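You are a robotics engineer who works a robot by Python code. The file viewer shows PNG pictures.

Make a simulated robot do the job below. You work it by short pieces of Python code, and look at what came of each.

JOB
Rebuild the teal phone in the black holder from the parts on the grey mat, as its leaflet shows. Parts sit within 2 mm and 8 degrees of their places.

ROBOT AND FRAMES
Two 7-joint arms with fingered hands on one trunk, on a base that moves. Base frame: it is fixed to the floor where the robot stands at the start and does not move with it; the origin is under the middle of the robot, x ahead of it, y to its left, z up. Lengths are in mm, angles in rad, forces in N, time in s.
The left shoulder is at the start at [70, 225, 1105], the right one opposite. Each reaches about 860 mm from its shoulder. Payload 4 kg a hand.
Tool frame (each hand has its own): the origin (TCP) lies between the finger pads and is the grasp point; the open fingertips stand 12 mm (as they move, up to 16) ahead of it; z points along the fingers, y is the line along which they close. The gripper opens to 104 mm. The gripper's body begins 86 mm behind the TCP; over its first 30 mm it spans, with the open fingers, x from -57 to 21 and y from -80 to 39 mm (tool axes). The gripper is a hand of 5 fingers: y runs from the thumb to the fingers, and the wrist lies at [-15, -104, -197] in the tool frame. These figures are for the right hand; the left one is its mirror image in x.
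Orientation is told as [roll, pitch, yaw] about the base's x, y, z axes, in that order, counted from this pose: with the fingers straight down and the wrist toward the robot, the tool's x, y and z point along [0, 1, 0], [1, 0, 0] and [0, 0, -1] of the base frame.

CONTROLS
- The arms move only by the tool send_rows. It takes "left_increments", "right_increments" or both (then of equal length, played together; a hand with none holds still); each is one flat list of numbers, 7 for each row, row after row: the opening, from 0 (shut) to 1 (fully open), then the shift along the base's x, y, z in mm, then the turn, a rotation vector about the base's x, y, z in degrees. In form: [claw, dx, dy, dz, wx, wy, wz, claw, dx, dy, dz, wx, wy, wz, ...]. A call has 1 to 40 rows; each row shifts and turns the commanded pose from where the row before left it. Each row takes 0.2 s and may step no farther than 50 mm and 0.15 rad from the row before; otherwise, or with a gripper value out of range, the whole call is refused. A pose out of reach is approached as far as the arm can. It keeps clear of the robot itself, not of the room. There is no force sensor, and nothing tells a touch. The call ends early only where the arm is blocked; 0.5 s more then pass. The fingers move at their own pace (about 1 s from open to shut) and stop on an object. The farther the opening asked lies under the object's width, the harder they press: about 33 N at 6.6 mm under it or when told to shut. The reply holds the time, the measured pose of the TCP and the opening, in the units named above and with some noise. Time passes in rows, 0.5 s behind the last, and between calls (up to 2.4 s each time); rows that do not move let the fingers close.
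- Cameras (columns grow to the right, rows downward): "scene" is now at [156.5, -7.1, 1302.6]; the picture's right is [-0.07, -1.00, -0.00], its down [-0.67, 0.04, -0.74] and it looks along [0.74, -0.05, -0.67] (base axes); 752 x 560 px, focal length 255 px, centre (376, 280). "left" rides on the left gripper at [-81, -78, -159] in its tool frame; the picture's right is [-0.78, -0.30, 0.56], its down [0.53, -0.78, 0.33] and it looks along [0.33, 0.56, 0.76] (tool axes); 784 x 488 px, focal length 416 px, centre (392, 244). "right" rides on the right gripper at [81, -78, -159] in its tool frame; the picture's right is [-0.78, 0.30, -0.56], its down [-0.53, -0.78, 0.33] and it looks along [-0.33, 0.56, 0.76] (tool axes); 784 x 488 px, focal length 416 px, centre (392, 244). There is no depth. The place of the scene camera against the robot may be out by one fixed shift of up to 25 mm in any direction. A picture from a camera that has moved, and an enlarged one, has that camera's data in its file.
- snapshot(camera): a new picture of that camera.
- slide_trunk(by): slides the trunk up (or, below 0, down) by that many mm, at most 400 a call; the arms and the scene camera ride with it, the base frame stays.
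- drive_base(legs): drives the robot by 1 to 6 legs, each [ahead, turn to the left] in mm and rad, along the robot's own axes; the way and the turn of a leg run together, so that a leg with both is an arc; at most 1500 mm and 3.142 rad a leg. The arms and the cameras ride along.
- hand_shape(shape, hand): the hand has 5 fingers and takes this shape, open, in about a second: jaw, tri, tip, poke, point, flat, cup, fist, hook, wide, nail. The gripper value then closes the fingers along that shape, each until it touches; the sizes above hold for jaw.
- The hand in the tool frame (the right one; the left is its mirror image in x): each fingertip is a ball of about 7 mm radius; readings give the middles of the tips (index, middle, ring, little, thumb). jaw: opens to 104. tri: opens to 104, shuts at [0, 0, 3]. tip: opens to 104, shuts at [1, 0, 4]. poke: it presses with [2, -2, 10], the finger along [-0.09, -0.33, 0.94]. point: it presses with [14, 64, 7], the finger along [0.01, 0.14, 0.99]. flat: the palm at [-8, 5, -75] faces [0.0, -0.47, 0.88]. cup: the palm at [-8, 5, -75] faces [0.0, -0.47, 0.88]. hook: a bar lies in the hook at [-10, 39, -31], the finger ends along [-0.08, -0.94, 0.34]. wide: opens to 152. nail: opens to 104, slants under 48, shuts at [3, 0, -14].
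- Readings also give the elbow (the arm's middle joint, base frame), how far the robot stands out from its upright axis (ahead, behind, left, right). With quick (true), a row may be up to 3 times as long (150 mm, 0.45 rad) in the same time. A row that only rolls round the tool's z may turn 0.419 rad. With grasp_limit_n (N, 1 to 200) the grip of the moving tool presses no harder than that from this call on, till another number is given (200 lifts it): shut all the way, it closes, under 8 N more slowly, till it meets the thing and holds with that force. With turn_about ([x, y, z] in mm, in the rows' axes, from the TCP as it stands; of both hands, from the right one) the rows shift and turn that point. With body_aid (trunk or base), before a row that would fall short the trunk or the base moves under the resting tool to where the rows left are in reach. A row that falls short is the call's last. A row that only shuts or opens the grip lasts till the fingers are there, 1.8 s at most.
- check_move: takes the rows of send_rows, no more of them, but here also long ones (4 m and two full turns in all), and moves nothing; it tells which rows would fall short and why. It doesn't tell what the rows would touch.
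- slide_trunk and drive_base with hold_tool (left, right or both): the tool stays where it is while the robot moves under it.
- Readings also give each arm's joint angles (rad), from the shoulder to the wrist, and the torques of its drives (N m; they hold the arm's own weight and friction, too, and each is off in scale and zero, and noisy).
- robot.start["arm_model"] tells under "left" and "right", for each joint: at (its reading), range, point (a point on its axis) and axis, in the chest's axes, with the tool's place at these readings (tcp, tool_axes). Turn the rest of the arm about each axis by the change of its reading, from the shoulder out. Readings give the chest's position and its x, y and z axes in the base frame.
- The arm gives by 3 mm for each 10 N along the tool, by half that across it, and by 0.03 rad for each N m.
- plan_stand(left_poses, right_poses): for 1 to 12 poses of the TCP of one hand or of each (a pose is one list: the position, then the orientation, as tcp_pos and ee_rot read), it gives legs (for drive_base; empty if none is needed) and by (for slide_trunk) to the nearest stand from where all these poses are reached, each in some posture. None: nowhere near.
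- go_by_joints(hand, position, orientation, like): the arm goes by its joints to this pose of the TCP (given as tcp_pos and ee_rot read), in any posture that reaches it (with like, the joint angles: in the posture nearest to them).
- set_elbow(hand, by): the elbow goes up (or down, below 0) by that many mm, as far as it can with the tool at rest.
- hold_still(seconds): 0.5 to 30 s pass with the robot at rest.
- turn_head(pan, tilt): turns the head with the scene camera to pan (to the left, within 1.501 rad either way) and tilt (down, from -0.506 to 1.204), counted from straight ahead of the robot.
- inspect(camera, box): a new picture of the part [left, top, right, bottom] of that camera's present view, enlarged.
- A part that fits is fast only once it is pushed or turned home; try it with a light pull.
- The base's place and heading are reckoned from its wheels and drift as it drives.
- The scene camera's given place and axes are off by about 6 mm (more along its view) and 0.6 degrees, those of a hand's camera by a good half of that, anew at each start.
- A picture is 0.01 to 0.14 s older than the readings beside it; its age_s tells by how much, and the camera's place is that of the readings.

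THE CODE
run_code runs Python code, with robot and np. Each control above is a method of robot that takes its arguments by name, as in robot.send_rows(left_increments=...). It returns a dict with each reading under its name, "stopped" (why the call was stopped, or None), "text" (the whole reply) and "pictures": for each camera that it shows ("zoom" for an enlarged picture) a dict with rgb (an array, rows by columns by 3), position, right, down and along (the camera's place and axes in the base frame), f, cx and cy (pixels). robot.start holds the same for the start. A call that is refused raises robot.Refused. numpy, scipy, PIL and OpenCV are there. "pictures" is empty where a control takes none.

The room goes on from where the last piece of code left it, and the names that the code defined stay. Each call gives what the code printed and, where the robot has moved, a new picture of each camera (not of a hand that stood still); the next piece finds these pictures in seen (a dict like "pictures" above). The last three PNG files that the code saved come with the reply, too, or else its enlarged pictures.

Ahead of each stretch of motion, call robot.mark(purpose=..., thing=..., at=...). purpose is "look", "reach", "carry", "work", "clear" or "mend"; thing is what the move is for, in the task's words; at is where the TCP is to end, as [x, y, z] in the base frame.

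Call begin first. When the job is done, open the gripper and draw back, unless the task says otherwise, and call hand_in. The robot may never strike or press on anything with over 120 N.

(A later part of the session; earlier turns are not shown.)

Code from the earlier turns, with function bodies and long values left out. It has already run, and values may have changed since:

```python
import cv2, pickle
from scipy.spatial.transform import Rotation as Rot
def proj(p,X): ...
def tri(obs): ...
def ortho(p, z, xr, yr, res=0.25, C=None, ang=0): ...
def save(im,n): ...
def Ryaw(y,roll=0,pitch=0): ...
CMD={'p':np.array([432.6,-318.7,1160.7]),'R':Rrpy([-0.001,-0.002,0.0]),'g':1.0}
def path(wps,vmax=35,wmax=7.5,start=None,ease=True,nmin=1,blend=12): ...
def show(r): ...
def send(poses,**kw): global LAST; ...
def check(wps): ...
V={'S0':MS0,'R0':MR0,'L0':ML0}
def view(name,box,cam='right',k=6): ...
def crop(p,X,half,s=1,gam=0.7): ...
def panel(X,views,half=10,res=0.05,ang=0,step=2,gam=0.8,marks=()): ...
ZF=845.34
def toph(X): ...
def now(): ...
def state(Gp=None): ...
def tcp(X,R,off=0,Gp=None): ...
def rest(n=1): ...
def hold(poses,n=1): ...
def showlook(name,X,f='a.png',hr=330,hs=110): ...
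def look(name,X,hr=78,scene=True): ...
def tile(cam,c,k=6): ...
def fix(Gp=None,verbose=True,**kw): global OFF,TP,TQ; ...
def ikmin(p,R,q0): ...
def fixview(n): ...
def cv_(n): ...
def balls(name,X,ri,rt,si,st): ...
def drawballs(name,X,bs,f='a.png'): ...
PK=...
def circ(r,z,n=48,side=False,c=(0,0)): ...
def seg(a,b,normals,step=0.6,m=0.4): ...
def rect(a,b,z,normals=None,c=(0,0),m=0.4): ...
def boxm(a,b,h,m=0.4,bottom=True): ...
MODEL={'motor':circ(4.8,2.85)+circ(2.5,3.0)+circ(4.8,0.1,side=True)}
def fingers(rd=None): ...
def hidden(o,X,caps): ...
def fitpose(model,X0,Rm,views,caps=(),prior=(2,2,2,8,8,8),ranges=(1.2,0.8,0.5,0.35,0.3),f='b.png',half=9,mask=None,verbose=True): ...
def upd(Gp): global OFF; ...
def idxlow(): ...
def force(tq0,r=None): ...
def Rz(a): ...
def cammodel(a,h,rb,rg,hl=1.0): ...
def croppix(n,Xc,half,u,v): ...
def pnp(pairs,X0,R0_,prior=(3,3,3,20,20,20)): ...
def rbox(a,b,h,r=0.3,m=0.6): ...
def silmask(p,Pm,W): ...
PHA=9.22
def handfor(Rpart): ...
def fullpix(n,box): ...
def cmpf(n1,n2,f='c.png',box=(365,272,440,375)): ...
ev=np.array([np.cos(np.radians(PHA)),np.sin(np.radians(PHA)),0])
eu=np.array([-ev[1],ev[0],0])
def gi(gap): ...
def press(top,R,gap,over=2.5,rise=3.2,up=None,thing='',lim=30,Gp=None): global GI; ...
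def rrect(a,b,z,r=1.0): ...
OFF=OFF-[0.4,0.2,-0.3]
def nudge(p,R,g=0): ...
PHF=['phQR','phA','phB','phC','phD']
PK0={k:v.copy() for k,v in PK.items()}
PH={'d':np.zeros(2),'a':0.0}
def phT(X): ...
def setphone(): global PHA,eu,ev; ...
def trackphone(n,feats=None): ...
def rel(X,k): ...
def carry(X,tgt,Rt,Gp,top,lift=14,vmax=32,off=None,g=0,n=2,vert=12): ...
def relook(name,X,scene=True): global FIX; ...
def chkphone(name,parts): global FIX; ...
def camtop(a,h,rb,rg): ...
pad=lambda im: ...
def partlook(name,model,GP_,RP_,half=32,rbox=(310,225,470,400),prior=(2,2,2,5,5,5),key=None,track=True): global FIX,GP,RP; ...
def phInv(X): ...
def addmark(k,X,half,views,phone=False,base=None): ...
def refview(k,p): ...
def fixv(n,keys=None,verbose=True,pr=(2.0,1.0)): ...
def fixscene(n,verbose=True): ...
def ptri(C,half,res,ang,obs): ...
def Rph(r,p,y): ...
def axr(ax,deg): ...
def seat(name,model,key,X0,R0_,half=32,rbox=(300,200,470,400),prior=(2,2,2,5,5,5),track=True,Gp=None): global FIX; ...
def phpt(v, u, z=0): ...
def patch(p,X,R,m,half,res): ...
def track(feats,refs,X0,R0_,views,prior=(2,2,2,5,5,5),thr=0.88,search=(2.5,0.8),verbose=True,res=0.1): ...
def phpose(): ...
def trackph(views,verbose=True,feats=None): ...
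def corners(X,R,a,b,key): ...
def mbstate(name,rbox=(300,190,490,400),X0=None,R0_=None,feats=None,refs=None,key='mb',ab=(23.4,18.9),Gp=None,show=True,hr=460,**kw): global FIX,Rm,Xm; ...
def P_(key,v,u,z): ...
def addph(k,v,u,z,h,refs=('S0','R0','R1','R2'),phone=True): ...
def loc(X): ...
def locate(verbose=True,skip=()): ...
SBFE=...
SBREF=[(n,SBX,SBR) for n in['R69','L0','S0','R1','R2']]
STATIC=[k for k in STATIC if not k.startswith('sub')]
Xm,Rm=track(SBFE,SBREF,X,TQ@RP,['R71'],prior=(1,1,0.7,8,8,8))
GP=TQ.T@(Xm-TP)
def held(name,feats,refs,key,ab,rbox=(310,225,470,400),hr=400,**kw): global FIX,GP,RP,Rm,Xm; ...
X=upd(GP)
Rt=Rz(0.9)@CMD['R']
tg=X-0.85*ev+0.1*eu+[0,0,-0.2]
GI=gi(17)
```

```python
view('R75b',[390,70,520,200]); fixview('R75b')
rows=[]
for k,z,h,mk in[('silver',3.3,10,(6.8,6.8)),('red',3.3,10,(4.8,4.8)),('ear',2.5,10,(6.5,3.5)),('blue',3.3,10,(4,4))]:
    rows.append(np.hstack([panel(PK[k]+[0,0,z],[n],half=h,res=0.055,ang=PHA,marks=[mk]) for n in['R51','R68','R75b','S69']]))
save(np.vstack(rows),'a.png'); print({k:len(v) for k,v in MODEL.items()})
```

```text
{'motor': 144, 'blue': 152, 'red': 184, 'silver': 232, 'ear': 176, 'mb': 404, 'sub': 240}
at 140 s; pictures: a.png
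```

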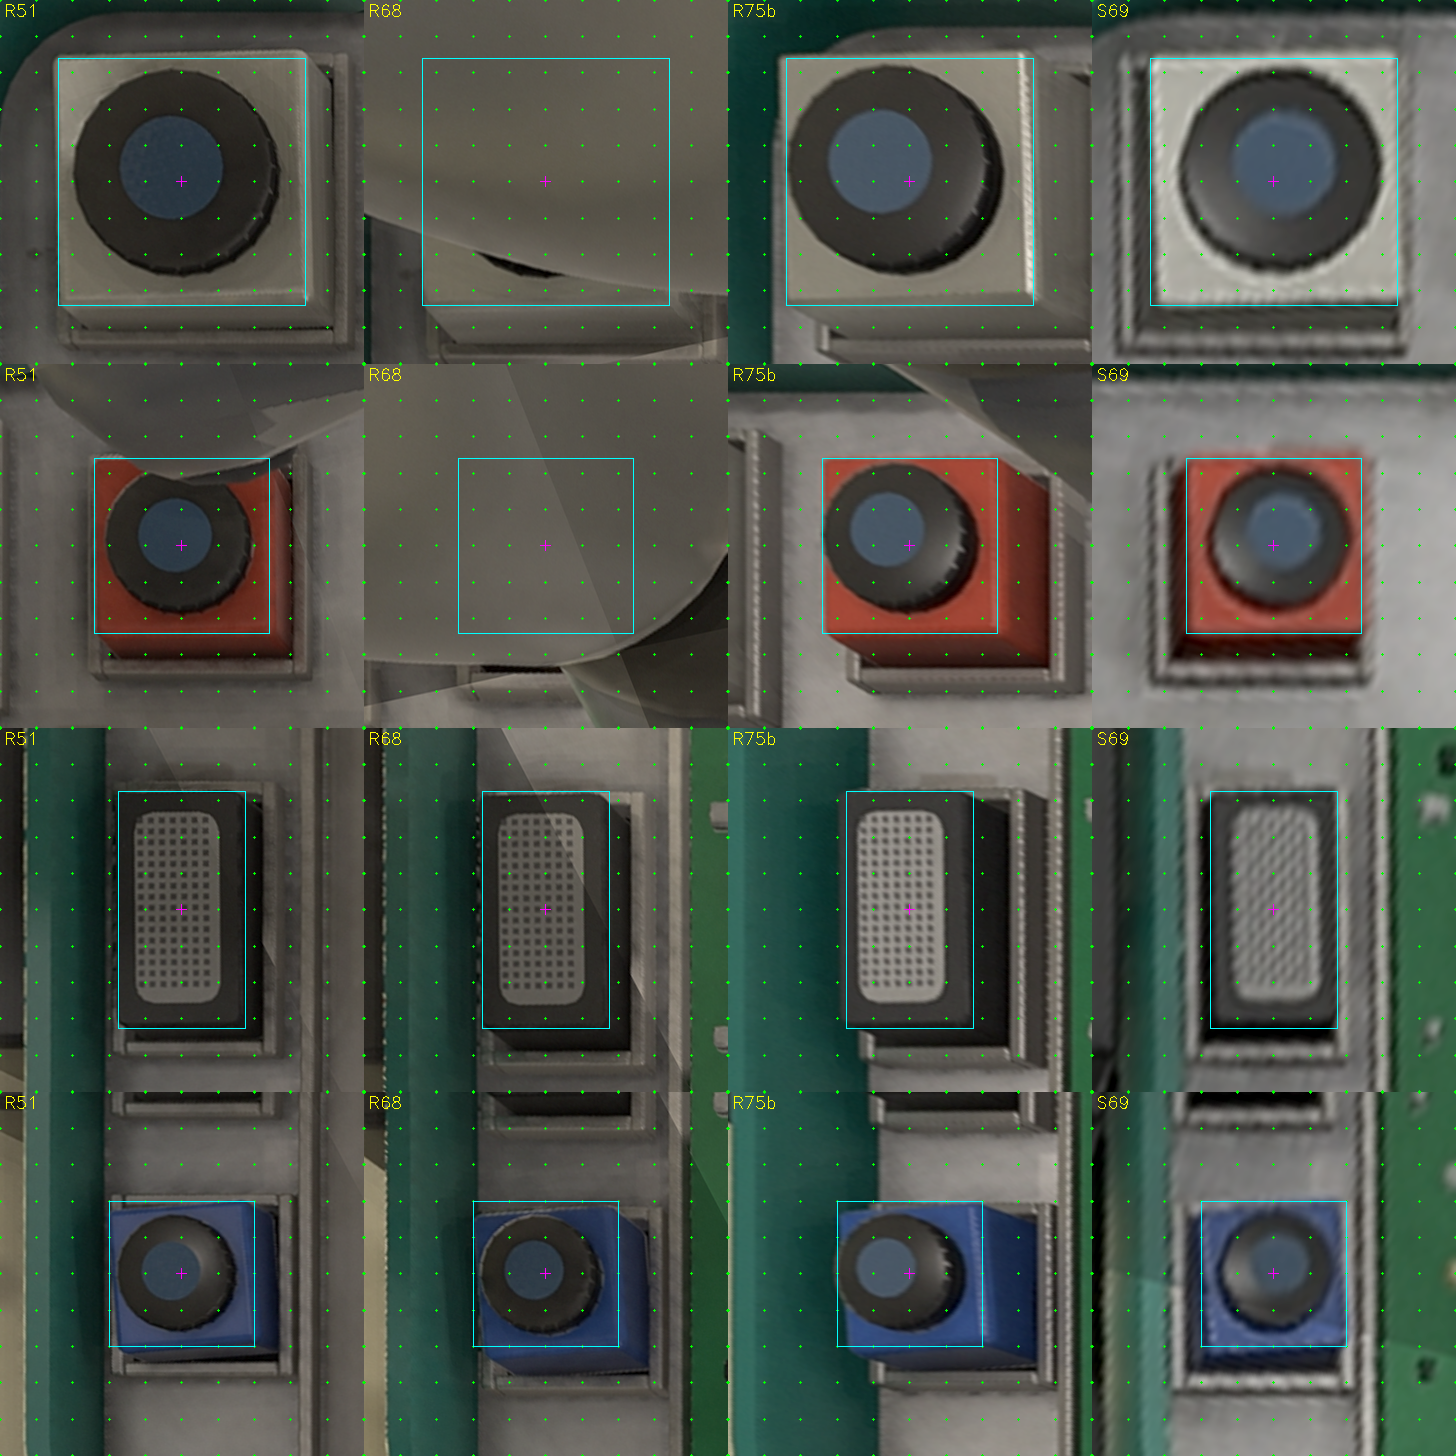

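```python
for n in V:
    if n[0] in 'RS' and 'rd' in V[n]:
        try: t=V[n]['rd']['time_s']
        except: continue
        if t<100: print(n,t,end=' | ')
```

```text
R0 0.0 | R1 6.9 | R2 9.1 | S2 9.1 | R3 9.6 | S3 9.6 | R4 11.6 | S4 11.6 | R5 12.5 | S5 12.5 | R6 13.7 | S6 13.7 | R7 15.2 | S7 15.2 | R8 17.5 | S8 17.5 | R9 18.3 | S9 18.3 | R10 18.8 | S10 18.8 | R11 19.7 | S11 19.7 | R12 20.3 | S12 20.3 | R13 22.0 | S13 22.0 | R14 24.0 | S14 24.0 | R15 25.8 | S15 25.8 | R16 30.6 | S16 30.6 | R17 32.2 | S17 32.2 | R18 35.7 | S18 35.7 | S19 35.7 | R20 39.6 | S20 39.6 | R21 40.7 | S21 40.7 | R22 42.5 | S22 42.5 | R23 43.6 | S23 43.6 | R24 47.5 | R25 48.8 | R26 50.3 | R27 52.3 | R28 56.8 | S28 56.8 | S28p 56.8 | R29 57.9 | S29 57.9 | R30 59.4 | S30 59.4 | R31 60.5 | S31 60.5 | R32 64.6 | S32 64.6 | R33 66.1 | R34 68.6 | R35 70.1 | S36p 74.5 | R36 74.5 | S36 74.5 | S37 74.5 | R38 75.4 | S38 75.4 | R39 76.9 | S39 76.9 | R40 79.8 | S40 79.8 | R41 81.0 | S41 81.0 | S42 82.3 | R42 82.3 | R43 84.0 | S43 84.0 | S44p 86.4 | R44 86.4 | S44 86.4 | R45 88.9 | R46 92.0 | S46 92.0 | R47 93.4 | S47 93.4 | R48 94.8 | S48 94.8 | R49 95.9 | S49 95.9 | R50 97.7 | S50 97.7 | S51 98.8 | R51 98.8 | R51b 98.8 |
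at 140 s; pictures: none, as the robot has not moved
```

```python
rows=[]
for k,z,mk,ns in[('red',3.3,(4.8,4.8),['R42','S42','R43','S44p','S69']),('blue',3.3,(4,4),['R25','R26','R27','S28p','S69']),('ear',2.5,(6.5,3.5),['R33','R34','R35','S36p','S69']),('silver',3.3,(6.8,6.8),['R49','S49','R50','S50','S69'])]:
    rows.append(np.hstack([panel(PK[k]+[0,0,z],[n],half=10,res=0.055,ang=PHA,marks=[mk],gam=0.6) for n in ns]))
save(np.vstack(rows),'a.png')
```

```text
at 140 s; pictures: a.png
```

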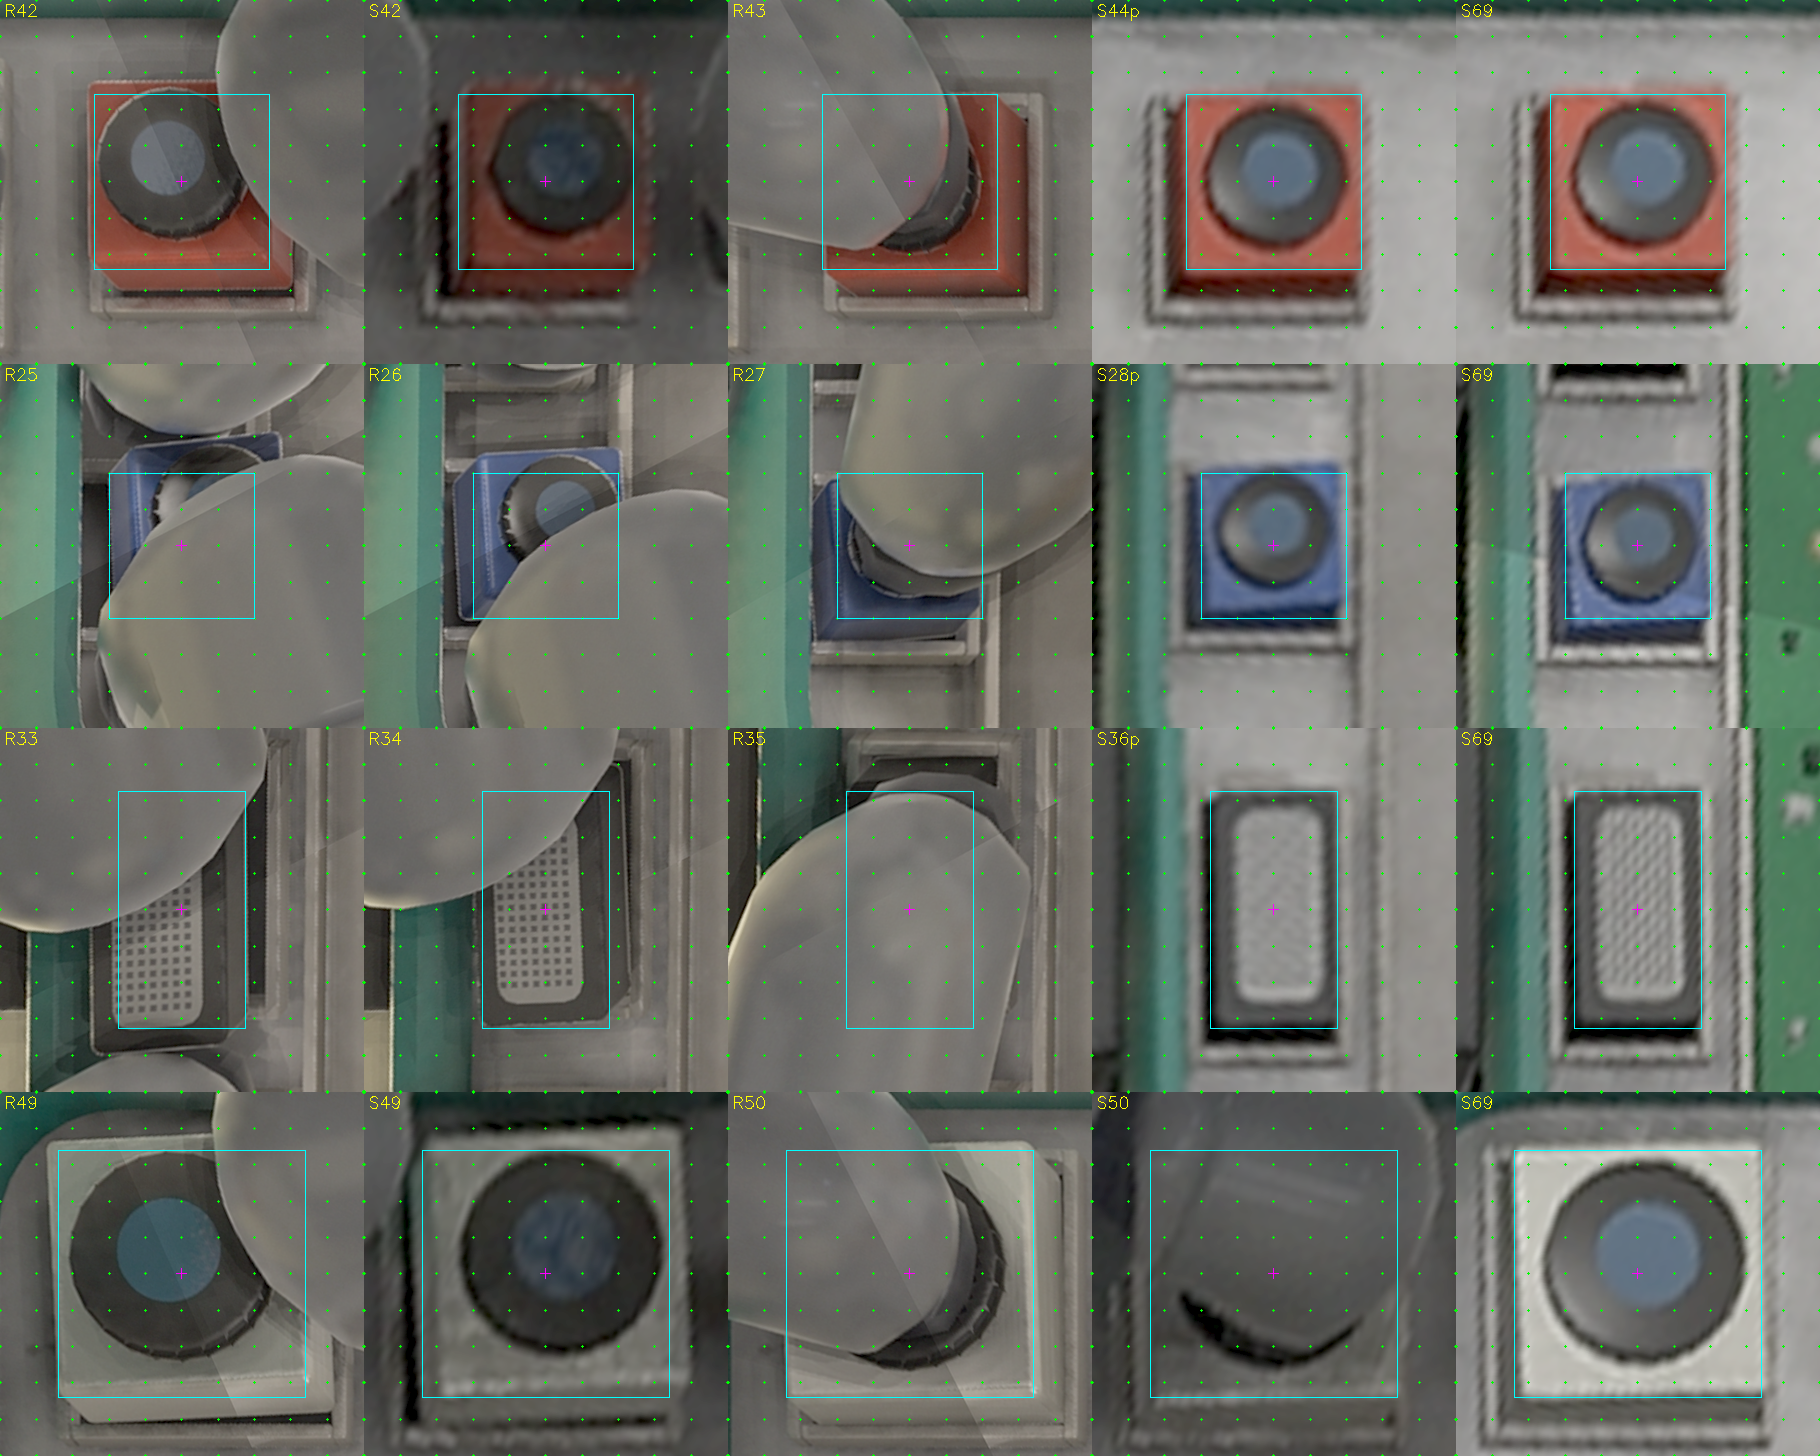

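```python
def glass(n,X,half=4.5):
    p=cv_(n); im=ortho(p,X[2],(-half,half),(-half,half),0.03,C=X).astype(np.float32); im=cv2.GaussianBlur(im,(0,0),2)
    c=im.shape[0]//2; s=im[...,2]-im[...,0]; t=s[c-15:c+15,c-15:c+15].mean()
    m=(s>t*0.5).astype(np.uint8); nl,lab=cv2.connectedComponents(m); m=lab==lab[c,c]; i,j=np.nonzero(m)
    Y=X+[half-(i.mean()+0.5)*0.03,half-(j.mean()+0.5)*0.03,0]; return (p,*proj(p,Y)[0]),np.sqrt(m.sum()/np.pi)*0.03
def atphone(n):
    trackph([n],False)
keep=dict(PH)
view('S75b',[345,280,510,400],'scene'); FIX=STATIC; fixscene('S75b',False); trackph(['S75b']); FIX=STATIC+PHF
for k,hs in[('silver',4.5),('red',3.2),('blue',2.6)]:
    for vs in(['R75b','S75b'],['R51','S51']):
        o=[glass(n,PK[k]+[0,0,4.4],hs) for n in vs]; X,e=tri([a for a,_ in o]); print(k,vs,rel(X,k),e,[round(r,2) for _,r in o])
rows=[]
for k in['silver','red','ear','blue','motor']:
    ims=[panel(PK0[k]+[0,0,1.2],[n],half=9,res=0.05,ang=9.22,gam=0.7) for n in['R1','S0']]+[panel(PK[k]+[0,0,1.2],[n],half=9,res=0.05,ang=PHA,gam=0.7) for n in['R51' if k!='motor' else 'R75','R75b','S69']]
    rows.append(np.hstack(ims))
save(np.vstack(rows),'a.png')
```

```text
track n {'S75b': [0, 1, 4, 5, 6, 7, 9, 10, 13, 15, 16, 19, 21, 23]} rms 0.51 sd [0.04 0.04 0.   0.   0.   0.06]
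phone [0.01 0.26] 0.57
silver ['R75b', 'S75b'] [ 0.22 -0.07  4.63] [0.05, 0.05] [np.float64(2.77), np.float64(2.78)]
silver ['R51', 'S51'] [ 0.23 -0.03  4.45] [0.0, 0.0] [np.float64(2.77), np.float64(2.75)]
red ['R75b', 'S75b'] [ 0.13 -0.04  4.41] [0.04, 0.04] [np.float64(1.97), np.float64(1.98)]
red ['R51', 'S51'] [ 0.14 -0.    4.26] [0.02, 0.02] [np.float64(1.98), np.float64(1.93)]
blue ['R75b', 'S75b'] [-0.03  0.07  4.25] [0.04, 0.04] [np.float64(1.58), np.float64(1.56)]
blue ['R51', 'S51'] [-0.05  0.12  4.18] [0.02, 0.02] [np.float64(1.57), np.float64(1.56)]
at 140 s; pictures: a.png
```

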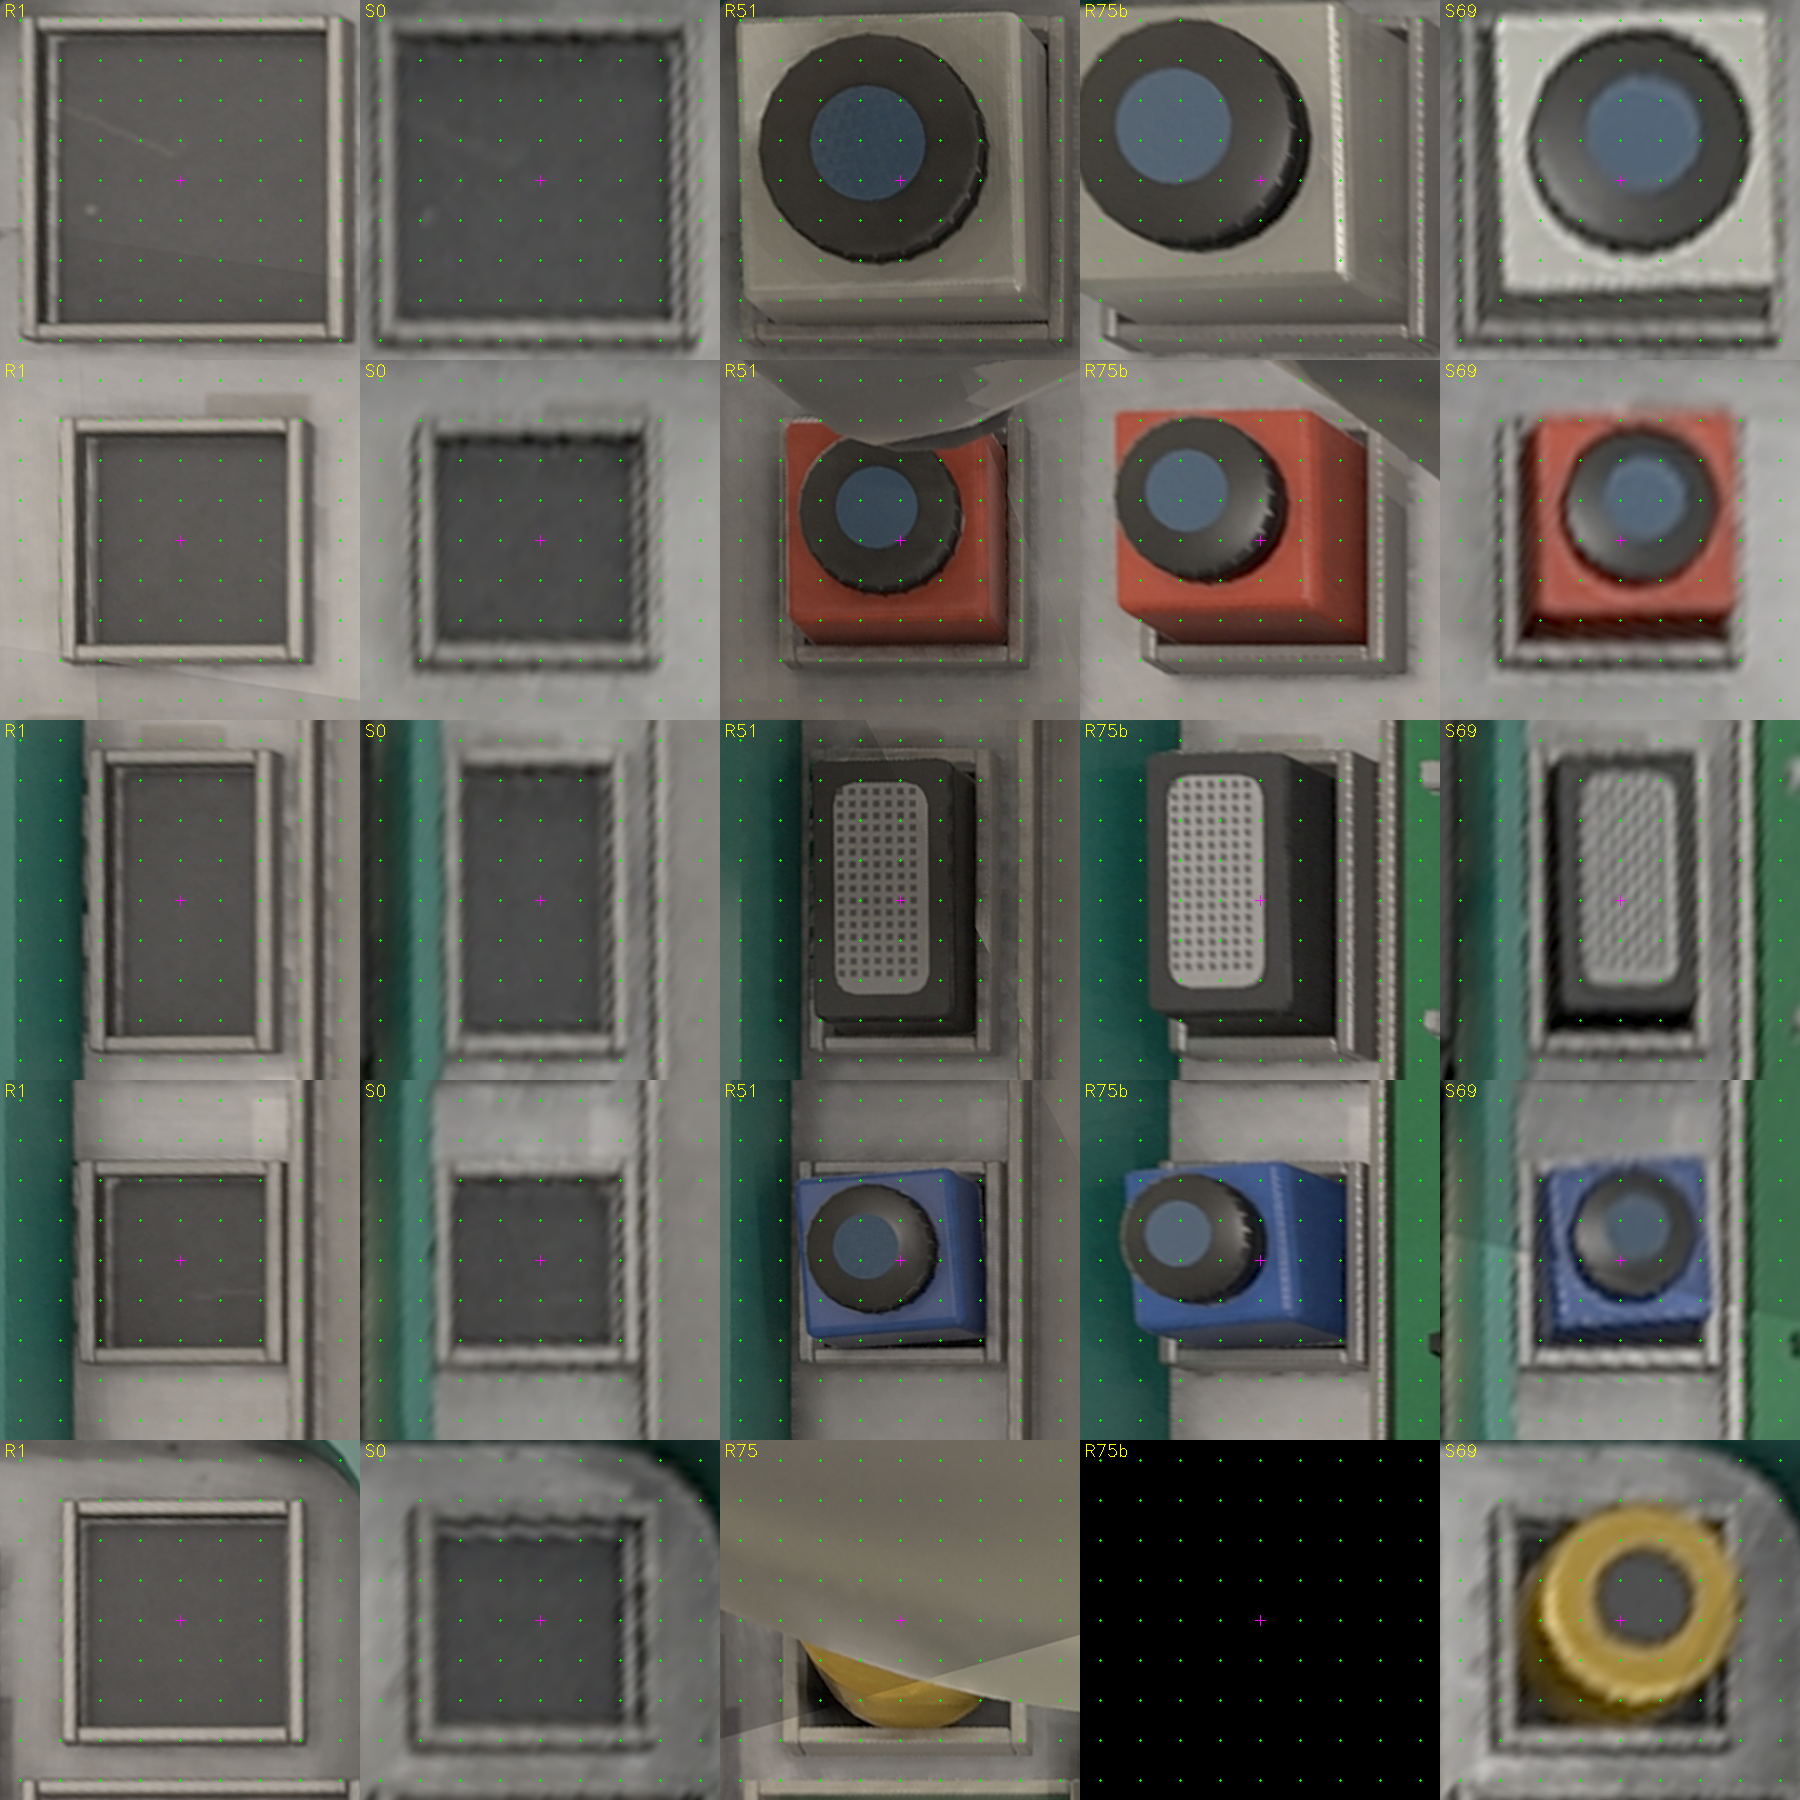

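```python
FIX=STATIC+PHF; fix(GI,verbose=False); R=CMD['R']
press(P_('sub',0,1.5,1.6),R,17,over=2.0,up=ZF+6.5,thing='sub-board')
mbstate('76',rbox=(310,190,480,380),X0=PK['sub'],R0_=Rz(PHA),feats=SBFE,refs=SBREF+[('S75',Xm,Rm),('R75',Xm,Rm)],key='sub',ab=(24.3,7.4),hr=400)
```

```text
grip point [ 428.9  -207.74  850.16] off [ 1.62  0.29 -1.52] rpy [ 0.12  3.   96.31]
t 141.7 tcp [435.1, -237.5, 837.6] err [ 0.64  0.1  -0.63] rpy [ 0.06  2.92 96.26] gap 17.5 tips [  2.9  15.1 -13.9] [  2.6 -17.1 -14.9] stop None
   q [1.501, 1.161, -1.688, 1.883, 2.026, -1.098, -1.122] tq [10.77, -0.01, 5.19, 1.0, -0.04, 0.08, -0.13] elbow [219.8, -520.2, 1094.7] chest [-0.5, 0.0, 1105.1]
locate ['spot5', 'spot7', 'spot8', 'spot9', 'shQR', 'shO', 'covL', 'covR', 'spotA', 'spotB', 'spotC', 'spotD', 'scrNL', 'post1', 'phC', 'phD', 'phNL', 'phFL', 'phE', 'phRb'] shift [0.19 0.42 0.05] sd [0.05 0.08 0.1 ] rms 0.13 [('spot8', [0.0, -0.3]), ('scrNL', [0.19, -0.31]), ('phRb', [0.54, 0.21])]
grip point [ 429.66 -222.6   846.98] off [0.9  0.59 0.52] rpy [ 0.1   2.83 96.26]
tip vs top [-0.72  0.3   0.04] force [-0.44 -0.01  4.78]
phone [-0.04  0.11] 0.5
locate ['spot5', 'spot7', 'spot8', 'spot9', 'shQR', 'shO', 'covL', 'covR', 'spotA', 'spotB', 'spotC', 'spotD', 'post1', 'phC', 'phD', 'phNL', 'phFL', 'phE', 'phRb'] shift [ 0.31  0.48 -0.53] sd [0.05 0.08 0.1 ] rms 0.12 [('spot8', [0.04, -0.31]), ('phRb', [0.52, 0.18])]
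grip point [ 429.68 -222.6   846.88] off [0.92 0.58 0.41] rpy [ 0.08  2.82 96.27]
hand point [-0.52  2.04  1.54]
track n {'R76': [0, 2, 3, 4], 'S76': [0, 1, 2, 3, 4]} rms 0.82 sd [0.05 0.12 0.2  0.96 0.65 0.37]
rel [ 0.14 -0.16 -0.22] rpy [0.92 0.36 0.21]
NL NR FR FL
 [[-24.19   7.15   0.06]
 [-24.14  -7.64  -0.18]
 [ 24.46  -7.47  -0.49]
 [ 24.41   7.33  -0.25]]
at 143 s; pictures: scene, right, a.png
```

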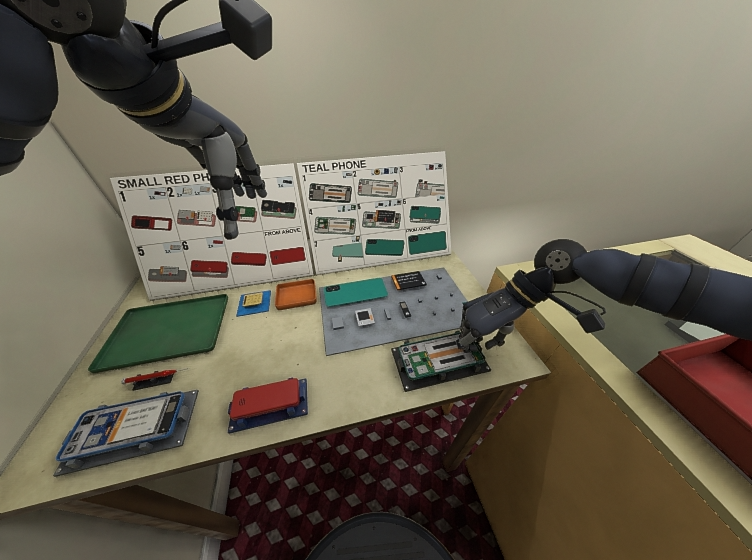

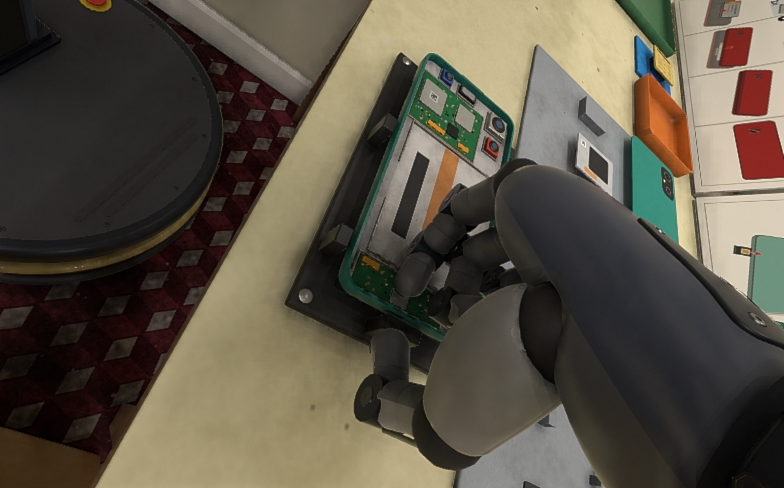

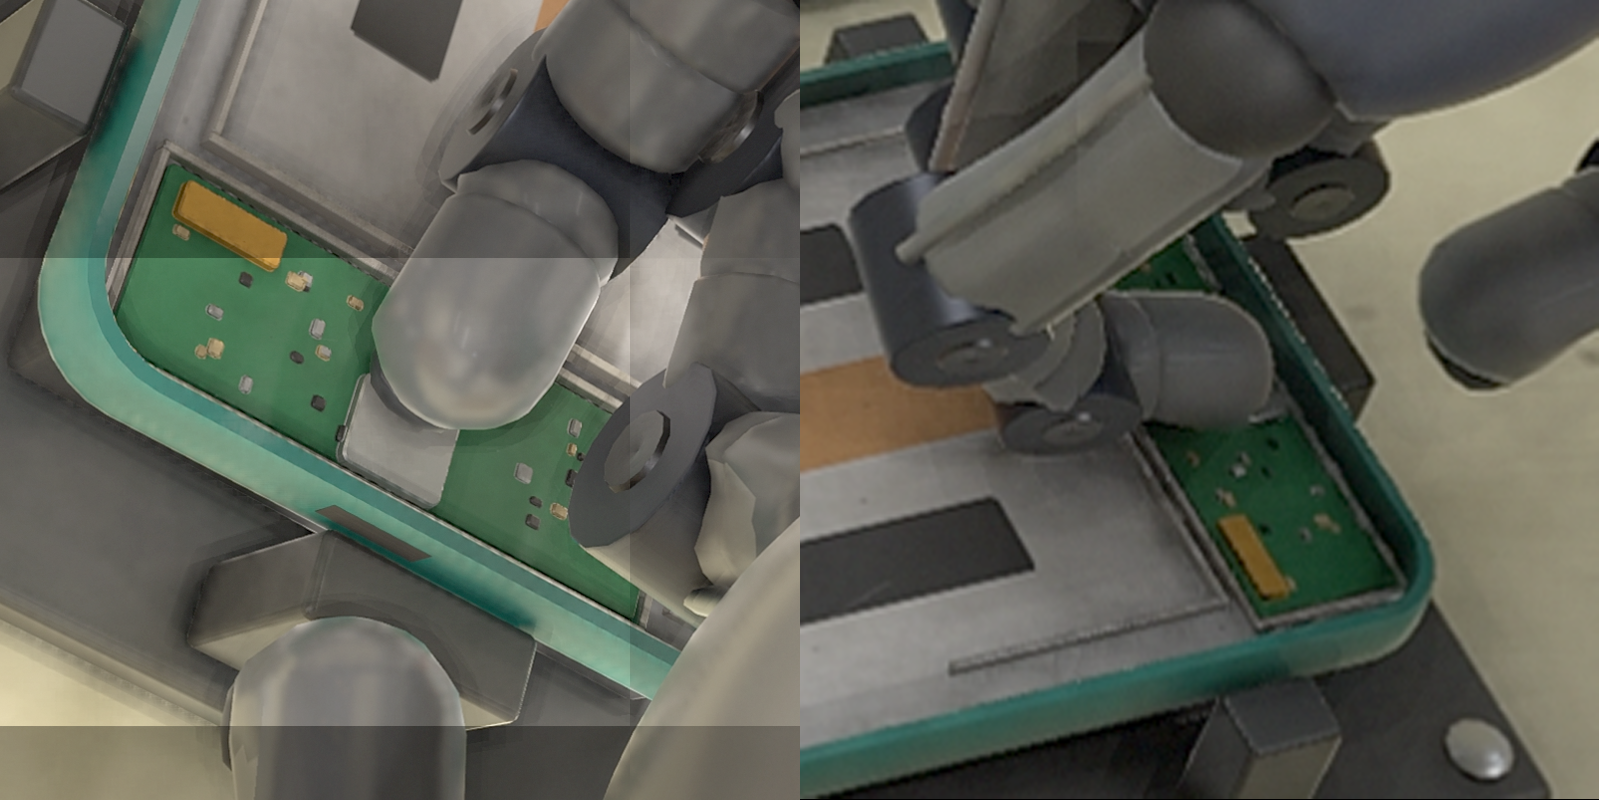

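```python
save(np.vstack([np.hstack([panel(np.array([663,-134,839.4]),[n],half=(34,46),res=0.1,ang=9.2,step=2,marks=[(29,41)]) for n in ns]) for ns in(['S0','L0'],['R0','R1'])]),'a.png')
```

```text
at 143 s; pictures: a.png
```

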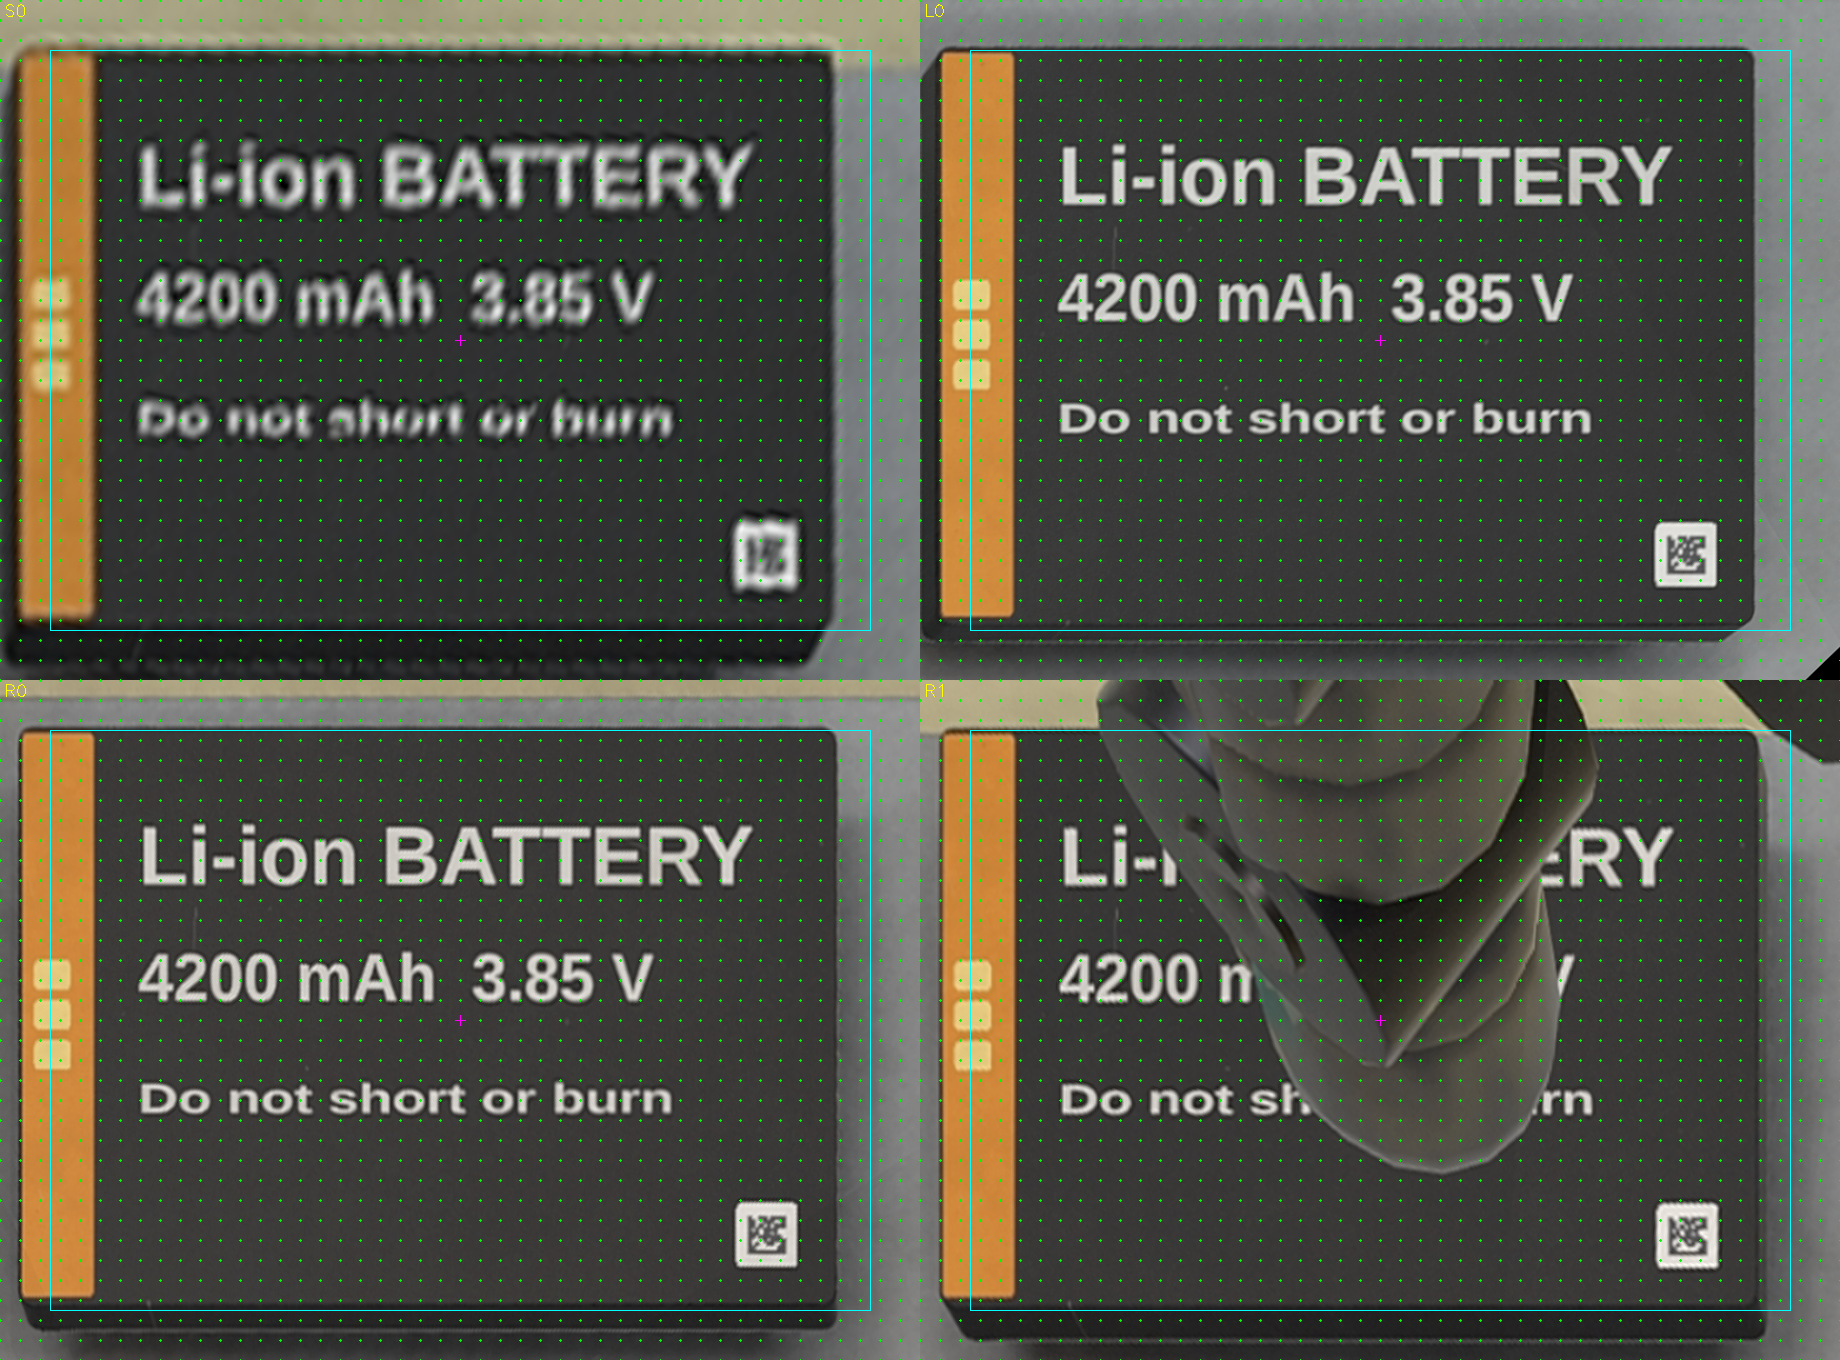

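```python
BR=Rz(9.2); BX=np.array([663,-134,835.0])+BR@[0.55,3.25,0]
BFE=[((v,u,4.35),h) for v,u,h in[(0,37.3,3.2),(-22,-33.9,3.6),(15.9,25.8,3.5),(15.9,12,3.5),(15.9,0,3.5),(15.9,-14,3.5),(15.9,-27.3,3.5),(3.8,25,3.2),(3.8,6,3.2),(3.8,-12,3.2),(-8.4,25.7,2.8),(-8.4,6.7,2.8),(-8.4,-18.3,2.8),(-26.5,33.4,2.2),(26.5,33.4,2.2)]]
BREF=[(n,BX,BR) for n in['S0','R0','L0','R1']]
GA=np.array([0.0,-0.5,6.5])   # battery's bottom centre in the tool frame
Rb=Ryaw(99.2); R=CMD['R']; g=CMD['g']; offF=np.array([0.3,0.0,-1.2]); g1=93/104
robot.mark(purpose="reach", thing="battery", at=[float(x) for x in tcp(BX,Rb,offF,GA)])
ps=path([(CMD['p']+[0,0,12],R,g)],vmax=7,ease=False); st=dict(p=ps[-1][0],R=R,g=g)
wps=[(CMD['p']+[12,5,34],R,0.2),(tcp(BX+[-20,-8,32],Rb,offF,GA),Rb,1.0),(tcp(BX+[0,0,24],Rb,offF,GA),Rb,1.0)]
print(check([ps[-1]]+wps))
ps+=path(wps,vmax=36,start=st,blend=10); send(ps)
LAST=robot.hand_shape(shape='tri',hand='right'); CMD['g']=1.0; show(LAST); print(np.array(LAST['right_fingertips']))
X=fix(GA); print(X-BX)
```

```text
every row is in reach
right fingertips at the last pose, as now bent (base frame): [[658.0, -116.0, 880.0], [672.0, -132.0, 914.0], [689.0, -134.0, 922.0], [700.0, -133.0, 928.0], [663.0, -148.0, 881.0]]
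t 145.4 tcp [663.0, -130.9, 864.0] err [ 0.36 -0.69 -2.7 ] rpy [ 0.06 -0.06 99.18] gap 93.9 tips [-0.3 58.3  2.9] [  0.6 -60.3   2.2] stop None
   q [1.504, 0.281, -1.578, 0.557, 2.206, -1.449, -1.518] tq [22.08, 0.24, 3.53, 1.04, 0.5, -0.06, -0.08] elbow [390.3, -296.8, 1083.6] chest [1.3, -0.0, 1103.8]
t 146.7 tcp [663.1, -130.9, 864.5] err [ 0.46 -0.69 -2.2 ] rpy [ 0.   -0.06 99.12] gap 93.1 tips [ 9.1 58.5  2.6] [ -0.1 -60.5   1.1] stop None
   q [1.506, 0.283, -1.578, 0.564, 2.206, -1.445, -1.515] tq [21.48, -0.26, 3.89, 0.9, 0.65, -0.15, -0.12] elbow [391.1, -298.0, 1082.4] chest [1.3, -0.0, 1103.8]
[[  9.1  58.5   2.6]
 [ -9.2  51.5   3.8]
 [-24.2  -6.8 -55.8]
 [-36.   -8.  -62.8]
 [ -0.1 -60.5   1.1]]
locate ['spot4', 'spot6', 'shQR', 'shO', 'spQR', 'batQR', 'batC', 'batT', 'covL', 'covR'] shift [ 0.08  1.11 -0.1 ] sd [0.06 0.04 0.11] rms 0.02 []
grip point [ 663.53 -129.88  857.9 ] off [ 0.81  0.82 -2.3 ] rpy [ 0.02 -0.01 99.16]
[ 0.51  0.82 22.9 ]
at 154 s; pictures: scene, right, 1858_zoom.png, 1859_zoom.png, 1860_zoom.png
```

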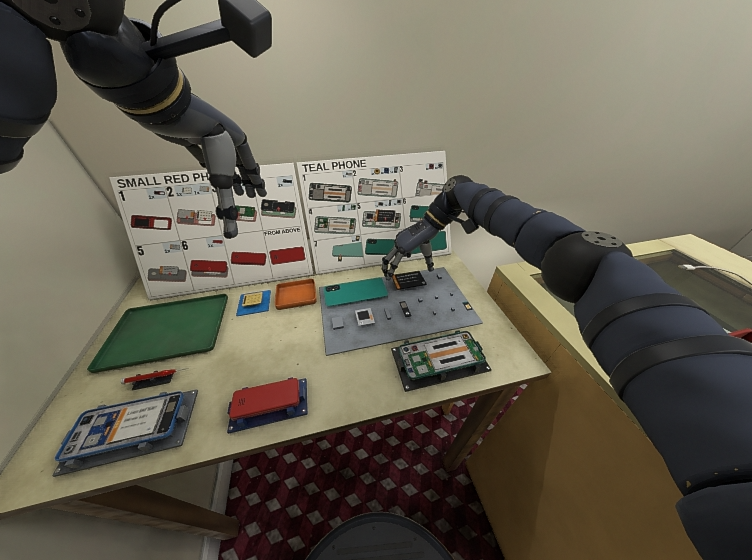

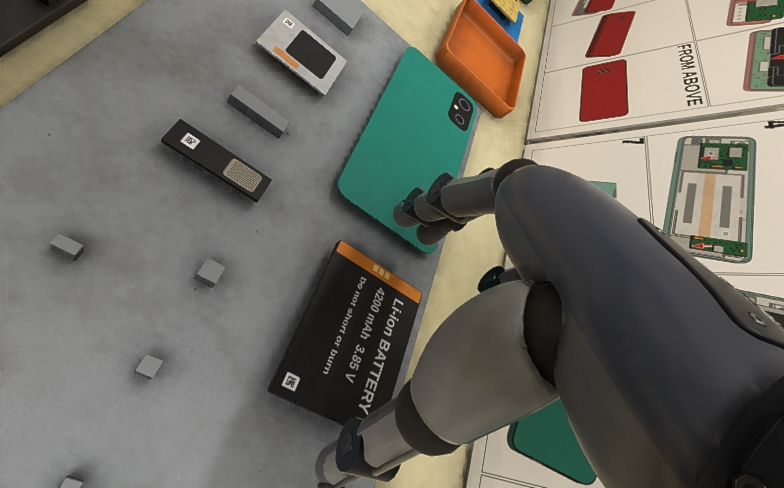

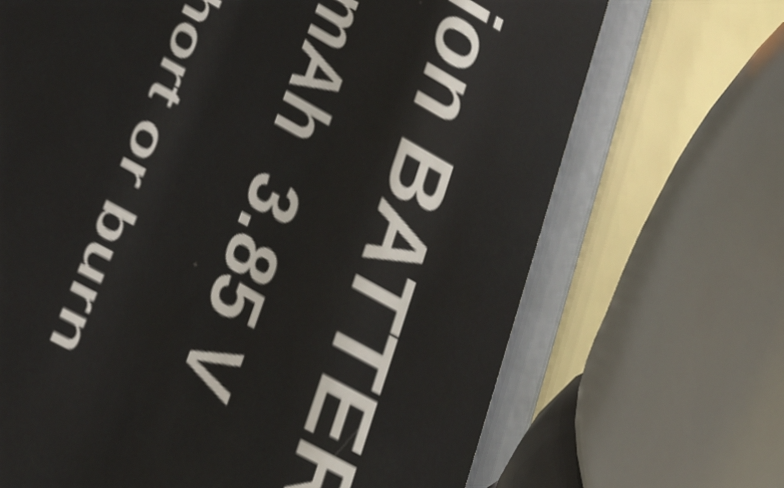

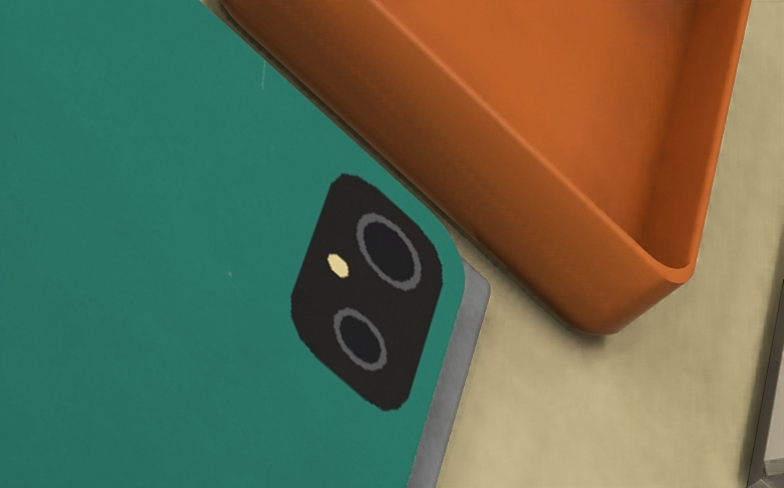

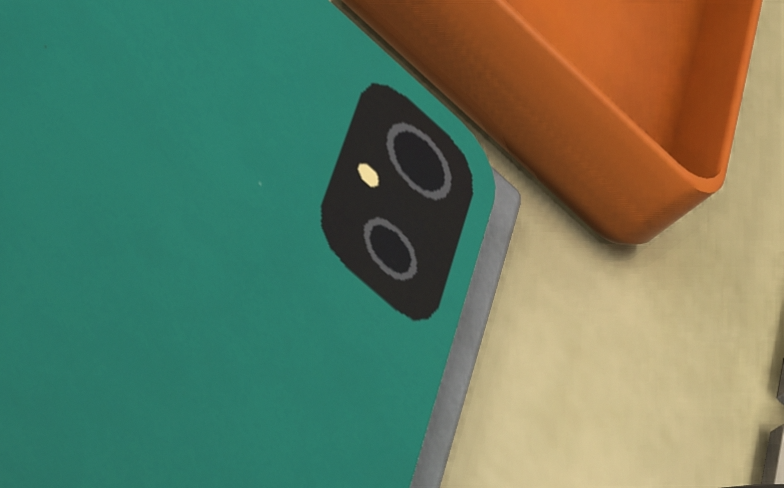

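```python
r=robot.snapshot(camera='right'); print([k for k in r if k!='pictures'][:40]); print(r.get('right_fingertips'),r.get('right_finger_gap'),r.get('time_s'))
fix(GA); view('R77',[150,0,490,450]); fixview('R77'); view('S77',[345,235,470,325],'scene'); fixscene('S77')
print(check([(tcp(BX,Rb,OFF,GA),Rb,0.9)]))
X_,R_=track(BFE,BREF,BX,BR,['R77','S77']); print(X_-BX,Rot.from_matrix(BR.T@R_).as_euler('xyz',degrees=True))
save(crop(cv_('S77'),BX+[0,0,15],200,3,0.6)[0],'a.png')
```

```text
['stopped', 'text', 'taken']
None None None
locate ['spot4', 'spot6', 'shQR', 'shO', 'spQR', 'batQR', 'batC', 'batT', 'covL', 'covR'] shift [ 0.08  1.13 -0.08] sd [0.06 0.04 0.1 ] rms 0.02 []
grip point [ 663.53 -129.88  857.92] off [ 0.81  0.83 -2.28] rpy [ 0.02 -0.01 99.17]
S77 marks ['spot3', 'spot4', 'shO', 'spQR', 'batQR', 'batC', 'batT'] x [ 0.12  0.21  0.22 -0.12  0.13 -0.06] rms 0.31
every row is in reach
right fingertips at the last pose, as now bent (base frame): [[644.0, -75.0, 841.0], [661.0, -72.0, 839.0], [688.0, -134.0, 899.0], [699.0, -134.0, 905.0], [672.0, -191.0, 842.0]]
track n {'R77': [0, 1, 2, 3, 4, 5, 6, 7, 8, 9, 10, 11, 12, 13, 14], 'S77': [0, 1, 2, 3, 4, 5, 6, 7, 8, 9, 10, 11, 12, 13]} rms 0.21 sd [0.03 0.02 0.05 0.09 0.12 0.05]
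[ 0.02 -0.04 -0.03] [ 0.03  0.   -0.02]
at 176 s; pictures: scene, a.png
```

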